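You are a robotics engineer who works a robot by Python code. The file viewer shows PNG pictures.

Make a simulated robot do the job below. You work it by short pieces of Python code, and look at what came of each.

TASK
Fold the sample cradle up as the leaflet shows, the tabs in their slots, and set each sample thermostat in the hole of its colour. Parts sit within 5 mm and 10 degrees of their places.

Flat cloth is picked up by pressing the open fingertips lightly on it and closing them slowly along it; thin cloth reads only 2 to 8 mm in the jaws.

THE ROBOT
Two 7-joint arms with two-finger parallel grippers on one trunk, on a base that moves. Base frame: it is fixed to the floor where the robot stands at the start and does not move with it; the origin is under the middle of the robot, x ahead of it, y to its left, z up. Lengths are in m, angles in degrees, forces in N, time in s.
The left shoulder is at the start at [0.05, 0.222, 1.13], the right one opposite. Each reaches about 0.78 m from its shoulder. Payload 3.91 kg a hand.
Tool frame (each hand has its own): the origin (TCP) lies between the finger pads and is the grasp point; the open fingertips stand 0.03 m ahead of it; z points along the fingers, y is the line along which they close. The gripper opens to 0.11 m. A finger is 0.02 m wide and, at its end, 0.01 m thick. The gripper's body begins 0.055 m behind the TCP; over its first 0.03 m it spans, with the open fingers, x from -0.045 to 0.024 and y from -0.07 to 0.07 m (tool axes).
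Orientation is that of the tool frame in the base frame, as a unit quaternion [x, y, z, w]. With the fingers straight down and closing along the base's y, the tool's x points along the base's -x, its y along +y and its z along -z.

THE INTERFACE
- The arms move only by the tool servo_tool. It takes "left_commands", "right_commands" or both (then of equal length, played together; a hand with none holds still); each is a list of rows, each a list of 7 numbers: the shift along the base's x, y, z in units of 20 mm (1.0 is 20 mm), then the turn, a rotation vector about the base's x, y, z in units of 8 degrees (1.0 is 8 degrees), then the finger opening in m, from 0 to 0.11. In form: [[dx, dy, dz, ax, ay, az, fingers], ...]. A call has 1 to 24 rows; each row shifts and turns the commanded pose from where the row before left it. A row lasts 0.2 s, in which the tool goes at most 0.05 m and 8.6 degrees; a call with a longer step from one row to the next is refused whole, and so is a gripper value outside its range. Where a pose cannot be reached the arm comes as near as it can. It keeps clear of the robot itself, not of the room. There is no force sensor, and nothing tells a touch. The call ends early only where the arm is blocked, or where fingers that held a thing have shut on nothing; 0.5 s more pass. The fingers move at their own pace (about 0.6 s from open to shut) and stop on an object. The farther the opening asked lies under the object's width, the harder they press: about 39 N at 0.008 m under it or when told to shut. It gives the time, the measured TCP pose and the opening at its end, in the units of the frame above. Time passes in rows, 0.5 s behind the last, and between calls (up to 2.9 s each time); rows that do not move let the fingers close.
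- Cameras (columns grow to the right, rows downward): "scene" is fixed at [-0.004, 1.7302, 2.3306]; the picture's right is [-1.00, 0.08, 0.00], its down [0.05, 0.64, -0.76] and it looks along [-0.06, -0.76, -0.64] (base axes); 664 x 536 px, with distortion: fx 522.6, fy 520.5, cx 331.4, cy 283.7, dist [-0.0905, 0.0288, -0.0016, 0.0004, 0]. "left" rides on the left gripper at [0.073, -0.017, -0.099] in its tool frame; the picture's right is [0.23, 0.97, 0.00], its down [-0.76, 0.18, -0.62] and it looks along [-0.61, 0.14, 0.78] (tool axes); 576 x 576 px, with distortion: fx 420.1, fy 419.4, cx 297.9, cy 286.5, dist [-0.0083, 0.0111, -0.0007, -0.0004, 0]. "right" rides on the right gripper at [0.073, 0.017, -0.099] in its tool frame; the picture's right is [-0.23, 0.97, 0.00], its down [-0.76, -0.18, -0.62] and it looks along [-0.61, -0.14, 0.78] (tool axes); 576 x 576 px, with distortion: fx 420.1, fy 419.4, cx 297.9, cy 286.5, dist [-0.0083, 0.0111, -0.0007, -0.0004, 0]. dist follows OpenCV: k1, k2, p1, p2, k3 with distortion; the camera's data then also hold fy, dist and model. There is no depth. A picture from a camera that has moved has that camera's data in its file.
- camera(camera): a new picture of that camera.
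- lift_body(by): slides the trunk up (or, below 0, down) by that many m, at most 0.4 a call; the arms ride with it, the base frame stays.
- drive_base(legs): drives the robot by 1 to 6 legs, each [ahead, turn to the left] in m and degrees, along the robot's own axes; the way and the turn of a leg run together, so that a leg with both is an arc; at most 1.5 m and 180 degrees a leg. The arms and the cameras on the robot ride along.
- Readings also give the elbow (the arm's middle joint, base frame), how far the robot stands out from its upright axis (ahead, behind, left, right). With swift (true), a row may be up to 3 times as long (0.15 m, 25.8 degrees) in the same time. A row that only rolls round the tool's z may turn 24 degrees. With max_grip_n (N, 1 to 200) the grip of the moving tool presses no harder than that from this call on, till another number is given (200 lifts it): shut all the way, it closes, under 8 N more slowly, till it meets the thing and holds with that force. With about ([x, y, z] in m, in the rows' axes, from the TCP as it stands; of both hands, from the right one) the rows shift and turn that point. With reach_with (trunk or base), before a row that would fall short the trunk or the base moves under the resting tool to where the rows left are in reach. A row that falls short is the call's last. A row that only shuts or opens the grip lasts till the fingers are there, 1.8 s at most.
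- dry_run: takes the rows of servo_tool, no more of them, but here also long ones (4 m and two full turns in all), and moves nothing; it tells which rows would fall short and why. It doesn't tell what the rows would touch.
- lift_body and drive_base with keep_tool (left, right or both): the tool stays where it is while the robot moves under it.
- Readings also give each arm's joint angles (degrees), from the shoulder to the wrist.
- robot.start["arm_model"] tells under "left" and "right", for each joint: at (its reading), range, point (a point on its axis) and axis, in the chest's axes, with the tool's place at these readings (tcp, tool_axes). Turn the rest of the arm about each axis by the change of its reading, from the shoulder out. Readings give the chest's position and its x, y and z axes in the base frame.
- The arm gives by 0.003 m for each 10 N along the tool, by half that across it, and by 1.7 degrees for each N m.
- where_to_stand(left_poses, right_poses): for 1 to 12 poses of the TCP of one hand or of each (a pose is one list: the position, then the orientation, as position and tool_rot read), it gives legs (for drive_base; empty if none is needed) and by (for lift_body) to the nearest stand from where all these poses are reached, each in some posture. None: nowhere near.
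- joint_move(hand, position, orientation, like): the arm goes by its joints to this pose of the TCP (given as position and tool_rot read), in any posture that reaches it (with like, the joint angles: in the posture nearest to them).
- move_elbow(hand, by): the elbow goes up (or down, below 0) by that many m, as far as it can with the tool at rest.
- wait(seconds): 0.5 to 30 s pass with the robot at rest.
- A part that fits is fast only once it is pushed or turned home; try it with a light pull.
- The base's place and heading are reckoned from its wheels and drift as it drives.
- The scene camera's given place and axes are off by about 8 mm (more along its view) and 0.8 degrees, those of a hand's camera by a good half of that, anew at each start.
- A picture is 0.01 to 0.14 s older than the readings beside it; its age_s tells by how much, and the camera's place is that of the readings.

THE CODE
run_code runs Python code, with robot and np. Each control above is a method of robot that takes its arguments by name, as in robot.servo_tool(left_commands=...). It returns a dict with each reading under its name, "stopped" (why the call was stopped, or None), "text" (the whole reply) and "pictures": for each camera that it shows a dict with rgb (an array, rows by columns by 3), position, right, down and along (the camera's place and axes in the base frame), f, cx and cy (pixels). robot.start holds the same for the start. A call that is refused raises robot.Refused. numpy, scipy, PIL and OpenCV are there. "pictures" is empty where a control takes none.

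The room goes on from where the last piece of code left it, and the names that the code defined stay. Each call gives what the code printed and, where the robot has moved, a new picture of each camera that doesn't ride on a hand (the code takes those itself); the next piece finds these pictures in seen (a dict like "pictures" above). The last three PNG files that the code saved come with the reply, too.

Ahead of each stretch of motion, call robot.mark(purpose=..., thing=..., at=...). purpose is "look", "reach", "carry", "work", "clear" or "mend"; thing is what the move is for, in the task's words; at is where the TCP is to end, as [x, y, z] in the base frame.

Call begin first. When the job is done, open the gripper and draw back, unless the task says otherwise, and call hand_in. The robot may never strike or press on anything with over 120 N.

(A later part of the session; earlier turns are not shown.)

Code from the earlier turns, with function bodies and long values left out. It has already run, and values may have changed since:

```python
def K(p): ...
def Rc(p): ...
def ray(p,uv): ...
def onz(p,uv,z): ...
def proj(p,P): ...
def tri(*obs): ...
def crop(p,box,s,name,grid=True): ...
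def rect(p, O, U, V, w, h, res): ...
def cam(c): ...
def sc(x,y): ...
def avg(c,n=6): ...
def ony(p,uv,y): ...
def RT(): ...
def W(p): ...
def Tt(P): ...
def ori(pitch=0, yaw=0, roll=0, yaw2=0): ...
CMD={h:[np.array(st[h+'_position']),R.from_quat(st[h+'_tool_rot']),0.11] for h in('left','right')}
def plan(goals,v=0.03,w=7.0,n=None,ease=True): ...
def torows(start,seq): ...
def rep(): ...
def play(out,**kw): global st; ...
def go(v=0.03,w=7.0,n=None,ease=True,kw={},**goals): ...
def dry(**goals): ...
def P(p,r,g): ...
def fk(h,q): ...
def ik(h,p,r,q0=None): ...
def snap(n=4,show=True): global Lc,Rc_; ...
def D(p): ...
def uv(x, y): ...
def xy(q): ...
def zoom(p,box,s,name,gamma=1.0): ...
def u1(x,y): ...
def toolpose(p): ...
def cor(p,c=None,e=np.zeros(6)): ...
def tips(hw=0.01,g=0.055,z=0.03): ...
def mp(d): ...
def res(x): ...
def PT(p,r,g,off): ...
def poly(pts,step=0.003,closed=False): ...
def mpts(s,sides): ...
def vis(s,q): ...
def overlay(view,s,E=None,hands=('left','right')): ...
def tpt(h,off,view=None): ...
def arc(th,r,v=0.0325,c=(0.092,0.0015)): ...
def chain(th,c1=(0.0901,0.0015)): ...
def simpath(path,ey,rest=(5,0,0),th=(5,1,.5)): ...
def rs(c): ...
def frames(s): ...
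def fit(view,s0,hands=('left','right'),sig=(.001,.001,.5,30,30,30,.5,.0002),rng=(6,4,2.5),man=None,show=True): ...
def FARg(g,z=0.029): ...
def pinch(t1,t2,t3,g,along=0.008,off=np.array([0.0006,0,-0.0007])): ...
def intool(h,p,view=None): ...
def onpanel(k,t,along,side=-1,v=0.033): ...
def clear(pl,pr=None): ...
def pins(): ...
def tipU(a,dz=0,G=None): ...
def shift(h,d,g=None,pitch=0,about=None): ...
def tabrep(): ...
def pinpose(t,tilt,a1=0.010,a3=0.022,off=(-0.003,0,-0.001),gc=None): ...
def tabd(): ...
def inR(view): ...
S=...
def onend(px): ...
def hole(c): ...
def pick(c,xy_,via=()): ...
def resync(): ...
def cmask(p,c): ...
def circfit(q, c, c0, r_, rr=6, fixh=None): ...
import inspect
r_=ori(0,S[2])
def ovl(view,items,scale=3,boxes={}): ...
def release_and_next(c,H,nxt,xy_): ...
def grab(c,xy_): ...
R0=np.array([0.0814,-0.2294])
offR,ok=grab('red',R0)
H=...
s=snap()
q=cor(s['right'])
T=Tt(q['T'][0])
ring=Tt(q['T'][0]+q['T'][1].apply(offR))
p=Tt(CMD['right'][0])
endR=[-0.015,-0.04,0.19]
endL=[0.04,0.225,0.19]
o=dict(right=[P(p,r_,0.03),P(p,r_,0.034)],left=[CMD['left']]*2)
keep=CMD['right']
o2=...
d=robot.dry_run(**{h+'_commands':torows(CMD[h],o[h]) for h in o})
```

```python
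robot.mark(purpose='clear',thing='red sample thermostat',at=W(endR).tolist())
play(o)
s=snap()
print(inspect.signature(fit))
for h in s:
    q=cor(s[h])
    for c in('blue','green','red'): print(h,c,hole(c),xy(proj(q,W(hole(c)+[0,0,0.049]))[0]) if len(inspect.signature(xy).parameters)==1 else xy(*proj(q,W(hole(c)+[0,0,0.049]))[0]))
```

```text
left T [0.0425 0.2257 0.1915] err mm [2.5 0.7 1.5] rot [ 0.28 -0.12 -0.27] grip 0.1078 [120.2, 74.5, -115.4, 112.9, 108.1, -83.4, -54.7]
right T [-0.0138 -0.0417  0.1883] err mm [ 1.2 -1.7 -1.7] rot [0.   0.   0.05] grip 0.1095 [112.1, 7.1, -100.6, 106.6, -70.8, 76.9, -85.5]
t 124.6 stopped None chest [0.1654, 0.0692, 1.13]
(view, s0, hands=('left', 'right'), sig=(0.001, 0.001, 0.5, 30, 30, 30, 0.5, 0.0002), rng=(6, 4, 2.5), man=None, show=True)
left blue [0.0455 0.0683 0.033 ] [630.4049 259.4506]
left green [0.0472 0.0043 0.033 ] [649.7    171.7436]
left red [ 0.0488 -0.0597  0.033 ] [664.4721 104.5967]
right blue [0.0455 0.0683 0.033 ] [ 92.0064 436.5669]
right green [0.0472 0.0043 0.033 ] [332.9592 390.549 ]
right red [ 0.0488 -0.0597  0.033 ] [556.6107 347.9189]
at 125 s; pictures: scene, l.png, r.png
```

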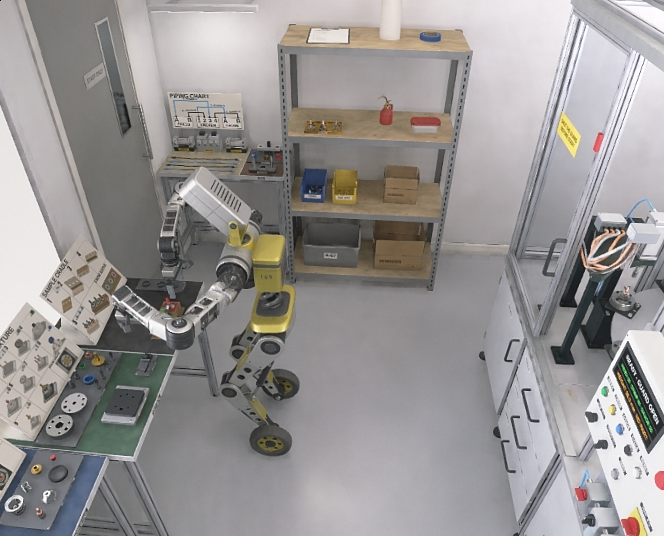

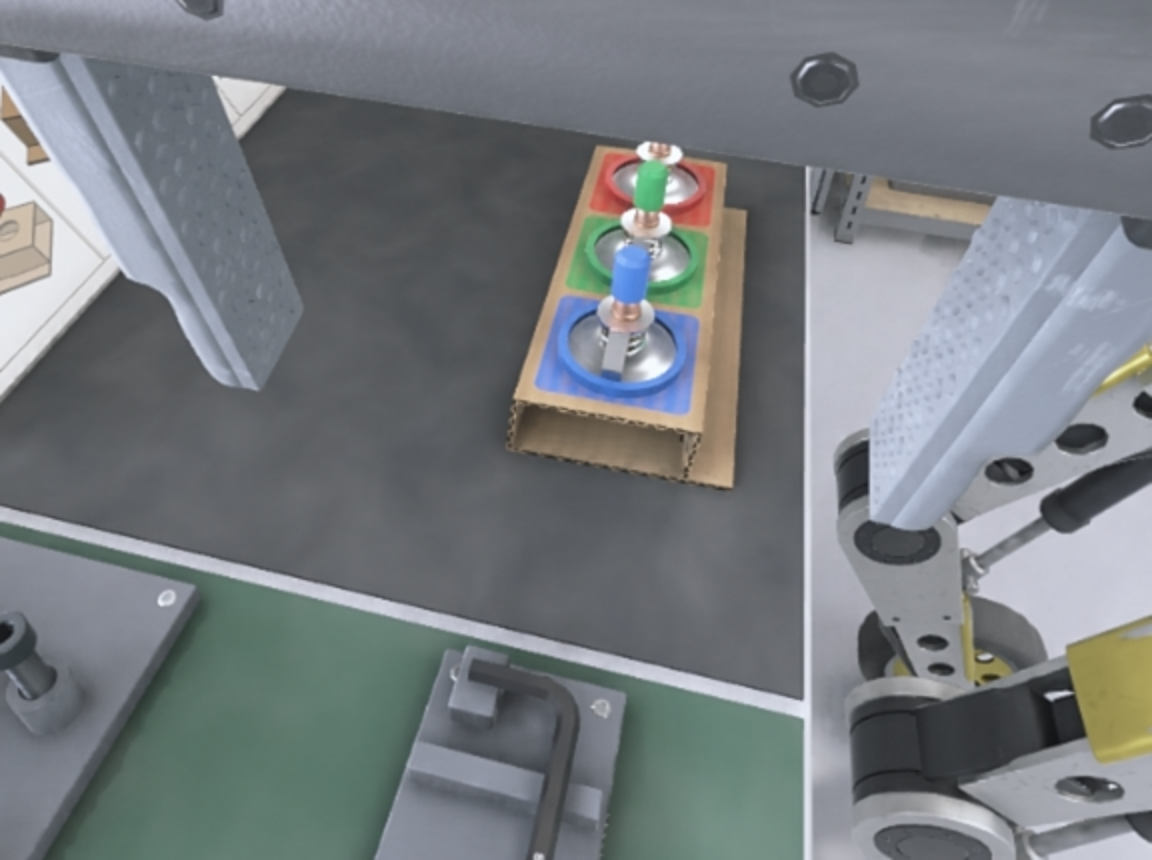

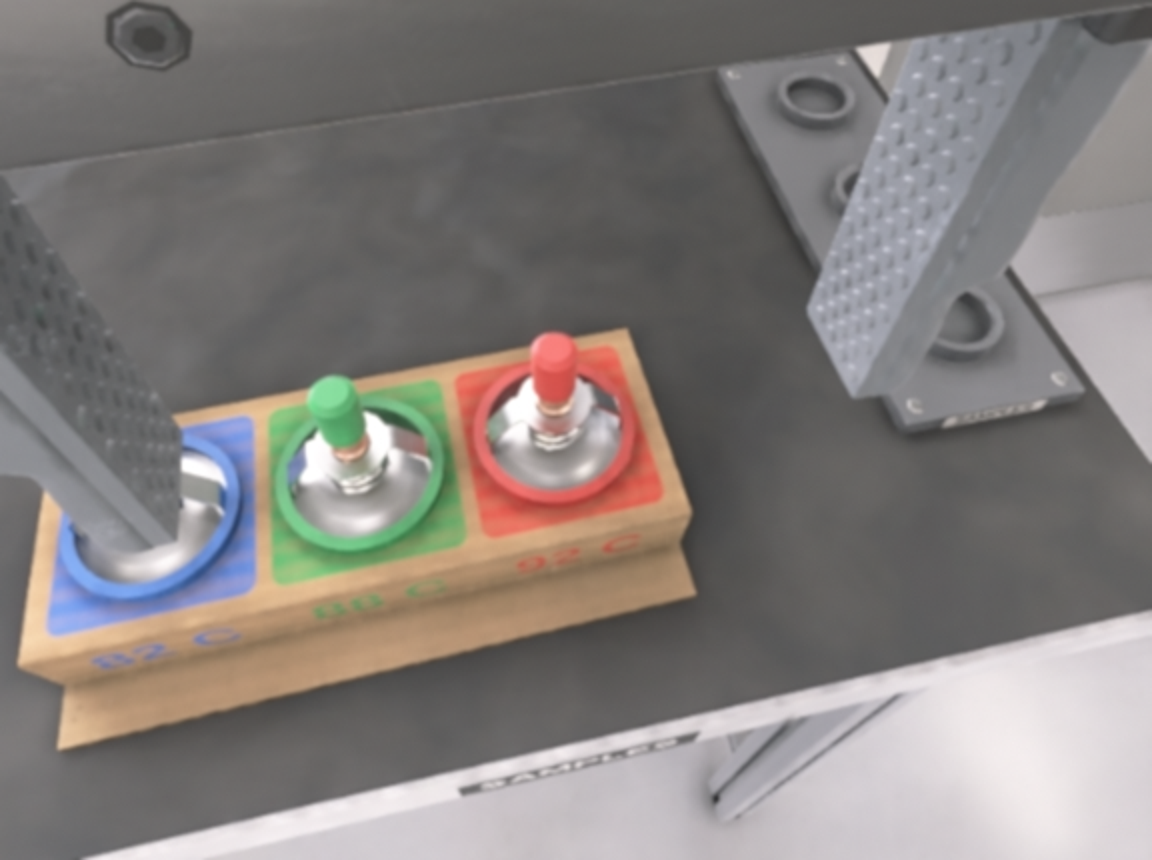

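```python
res=fit(s,S);print(res if not isinstance(res,tuple) else res[0])
qr,ql=cor(s['right']),cor(s['left'])
X,e=tri((qr,uv(331,391)),(ql,uv(653,168)));print('green top',Tt(X),e)
for c,q_,px in(('red',qr,(554,347)),('green',qr,(331,391)),('blue',ql,(632,256))): print(c,(Tt(onz(q_,uv(*px),W([0,0,0.082])[2]))-hole(c))*1000)
zoom(s['left'],(480,130,780,510),3,'z.png')
```

```text
base du,dv mm [-6.2  3.2] yaw 1.58 creases [95.  85.3 95. ] tilt 0.07 dz -0.0 n [[101, 6, 54, 13], [78, 0, 41, 32]] rms 0.33
c2 [0.0831 0.0057 0.0315] c3 [0.0111 0.0037 0.031 ] edge [0.0137 0.0037 0.0032] tab [0.014  0.0037 0.0002]
left TCP [0.0418 0.2249 0.1902] -cmd mm [ 1.8 -0.1  0.2] rot [ 0.27 -0.27 -0.09]
right TCP [-0.0153 -0.0412  0.1888] -cmd mm [-0.3 -1.2 -1.2] rot [ 0.14  0.09 -0.02]
[-0.0062  0.0032  1.5839 95.0061 85.2526 95.0291  0.0696 -0.    ]
green top [0.0458 0.0044 0.0841] [[-0.0, 0.2], [-0.1, -0.1]]
red [ 0.4401  0.681  49.0384]
green [-0.0646  0.5342 49.0384]
blue [-0.2561 -2.2315 49.0384]
at 125 s; pictures: l.png, r.png, z.png
```

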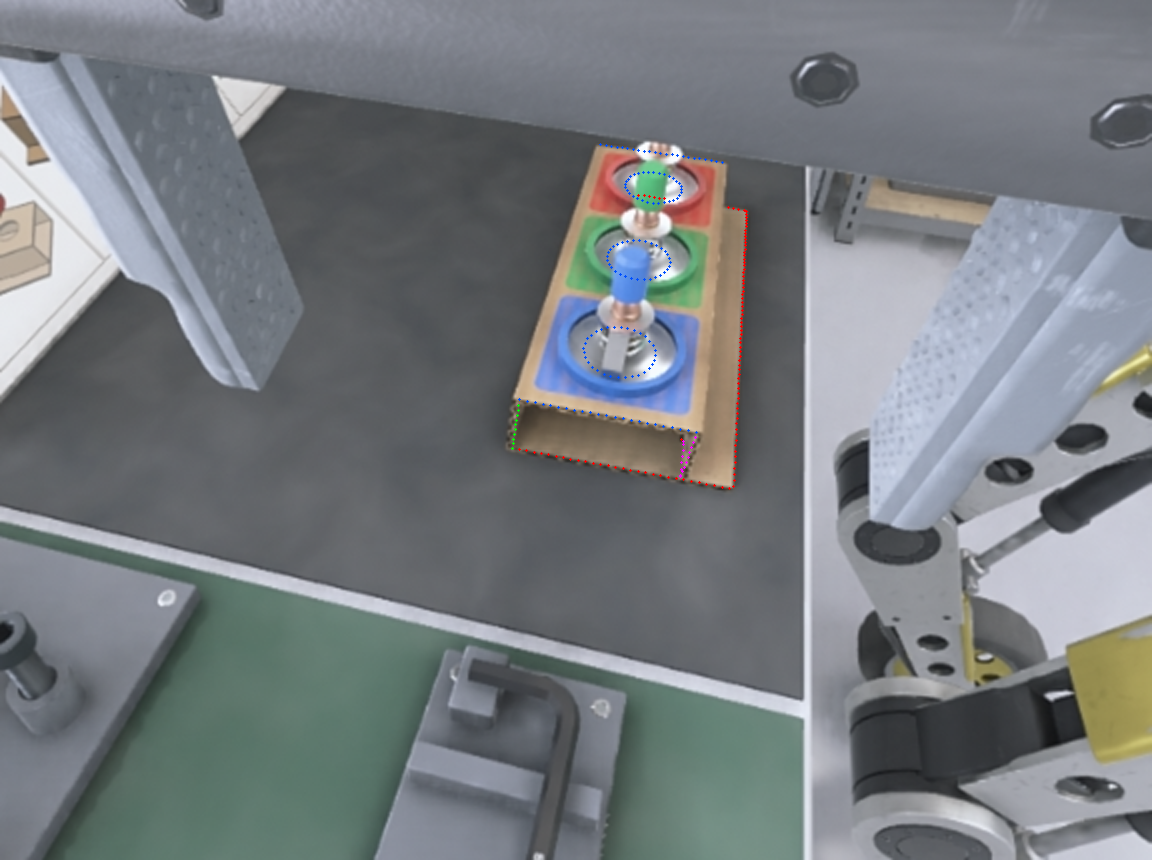

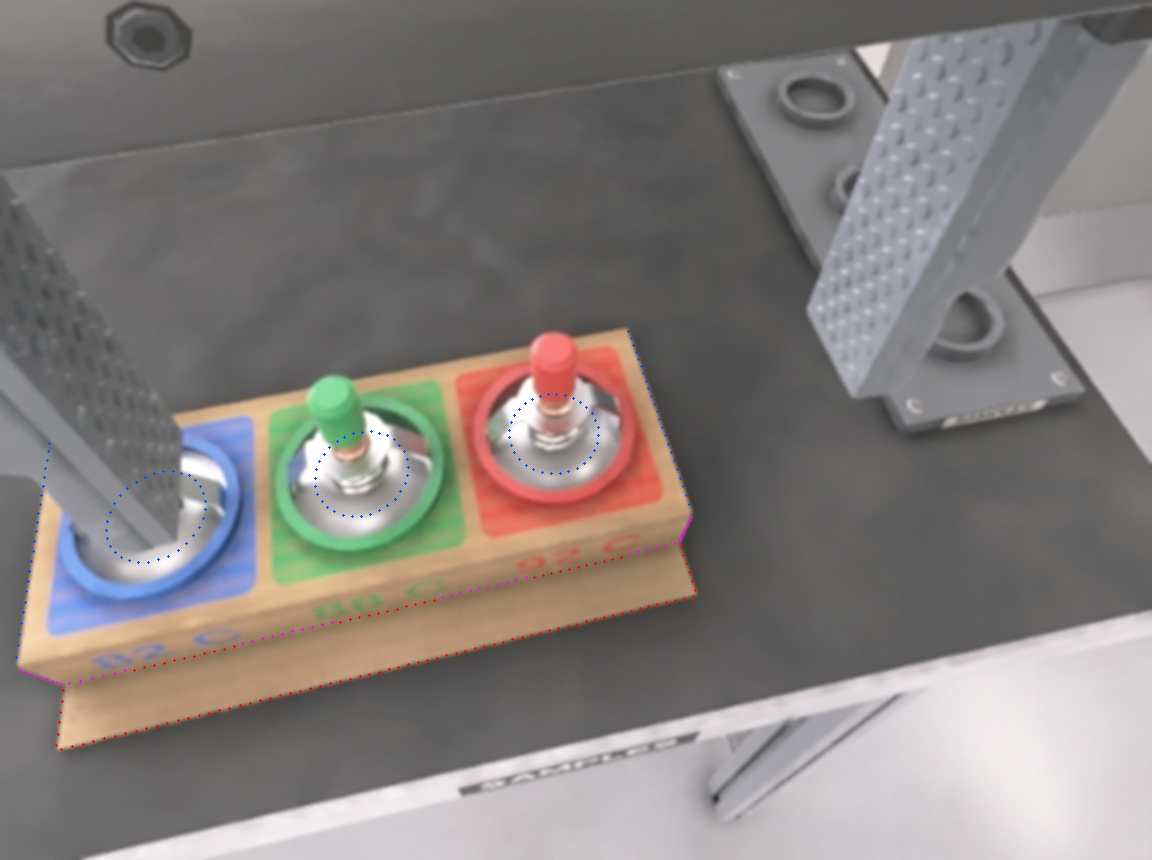

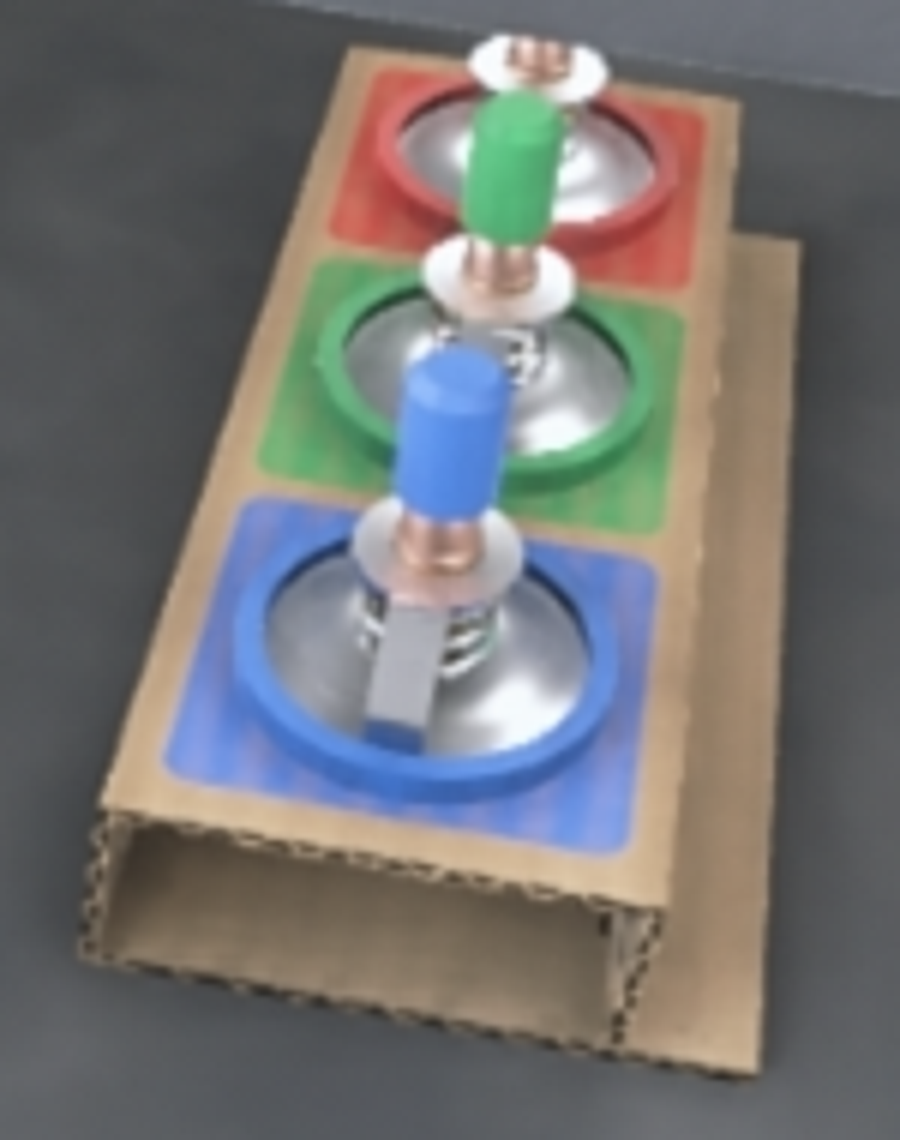

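Request:
hand_in()

```text
Handed in.
```

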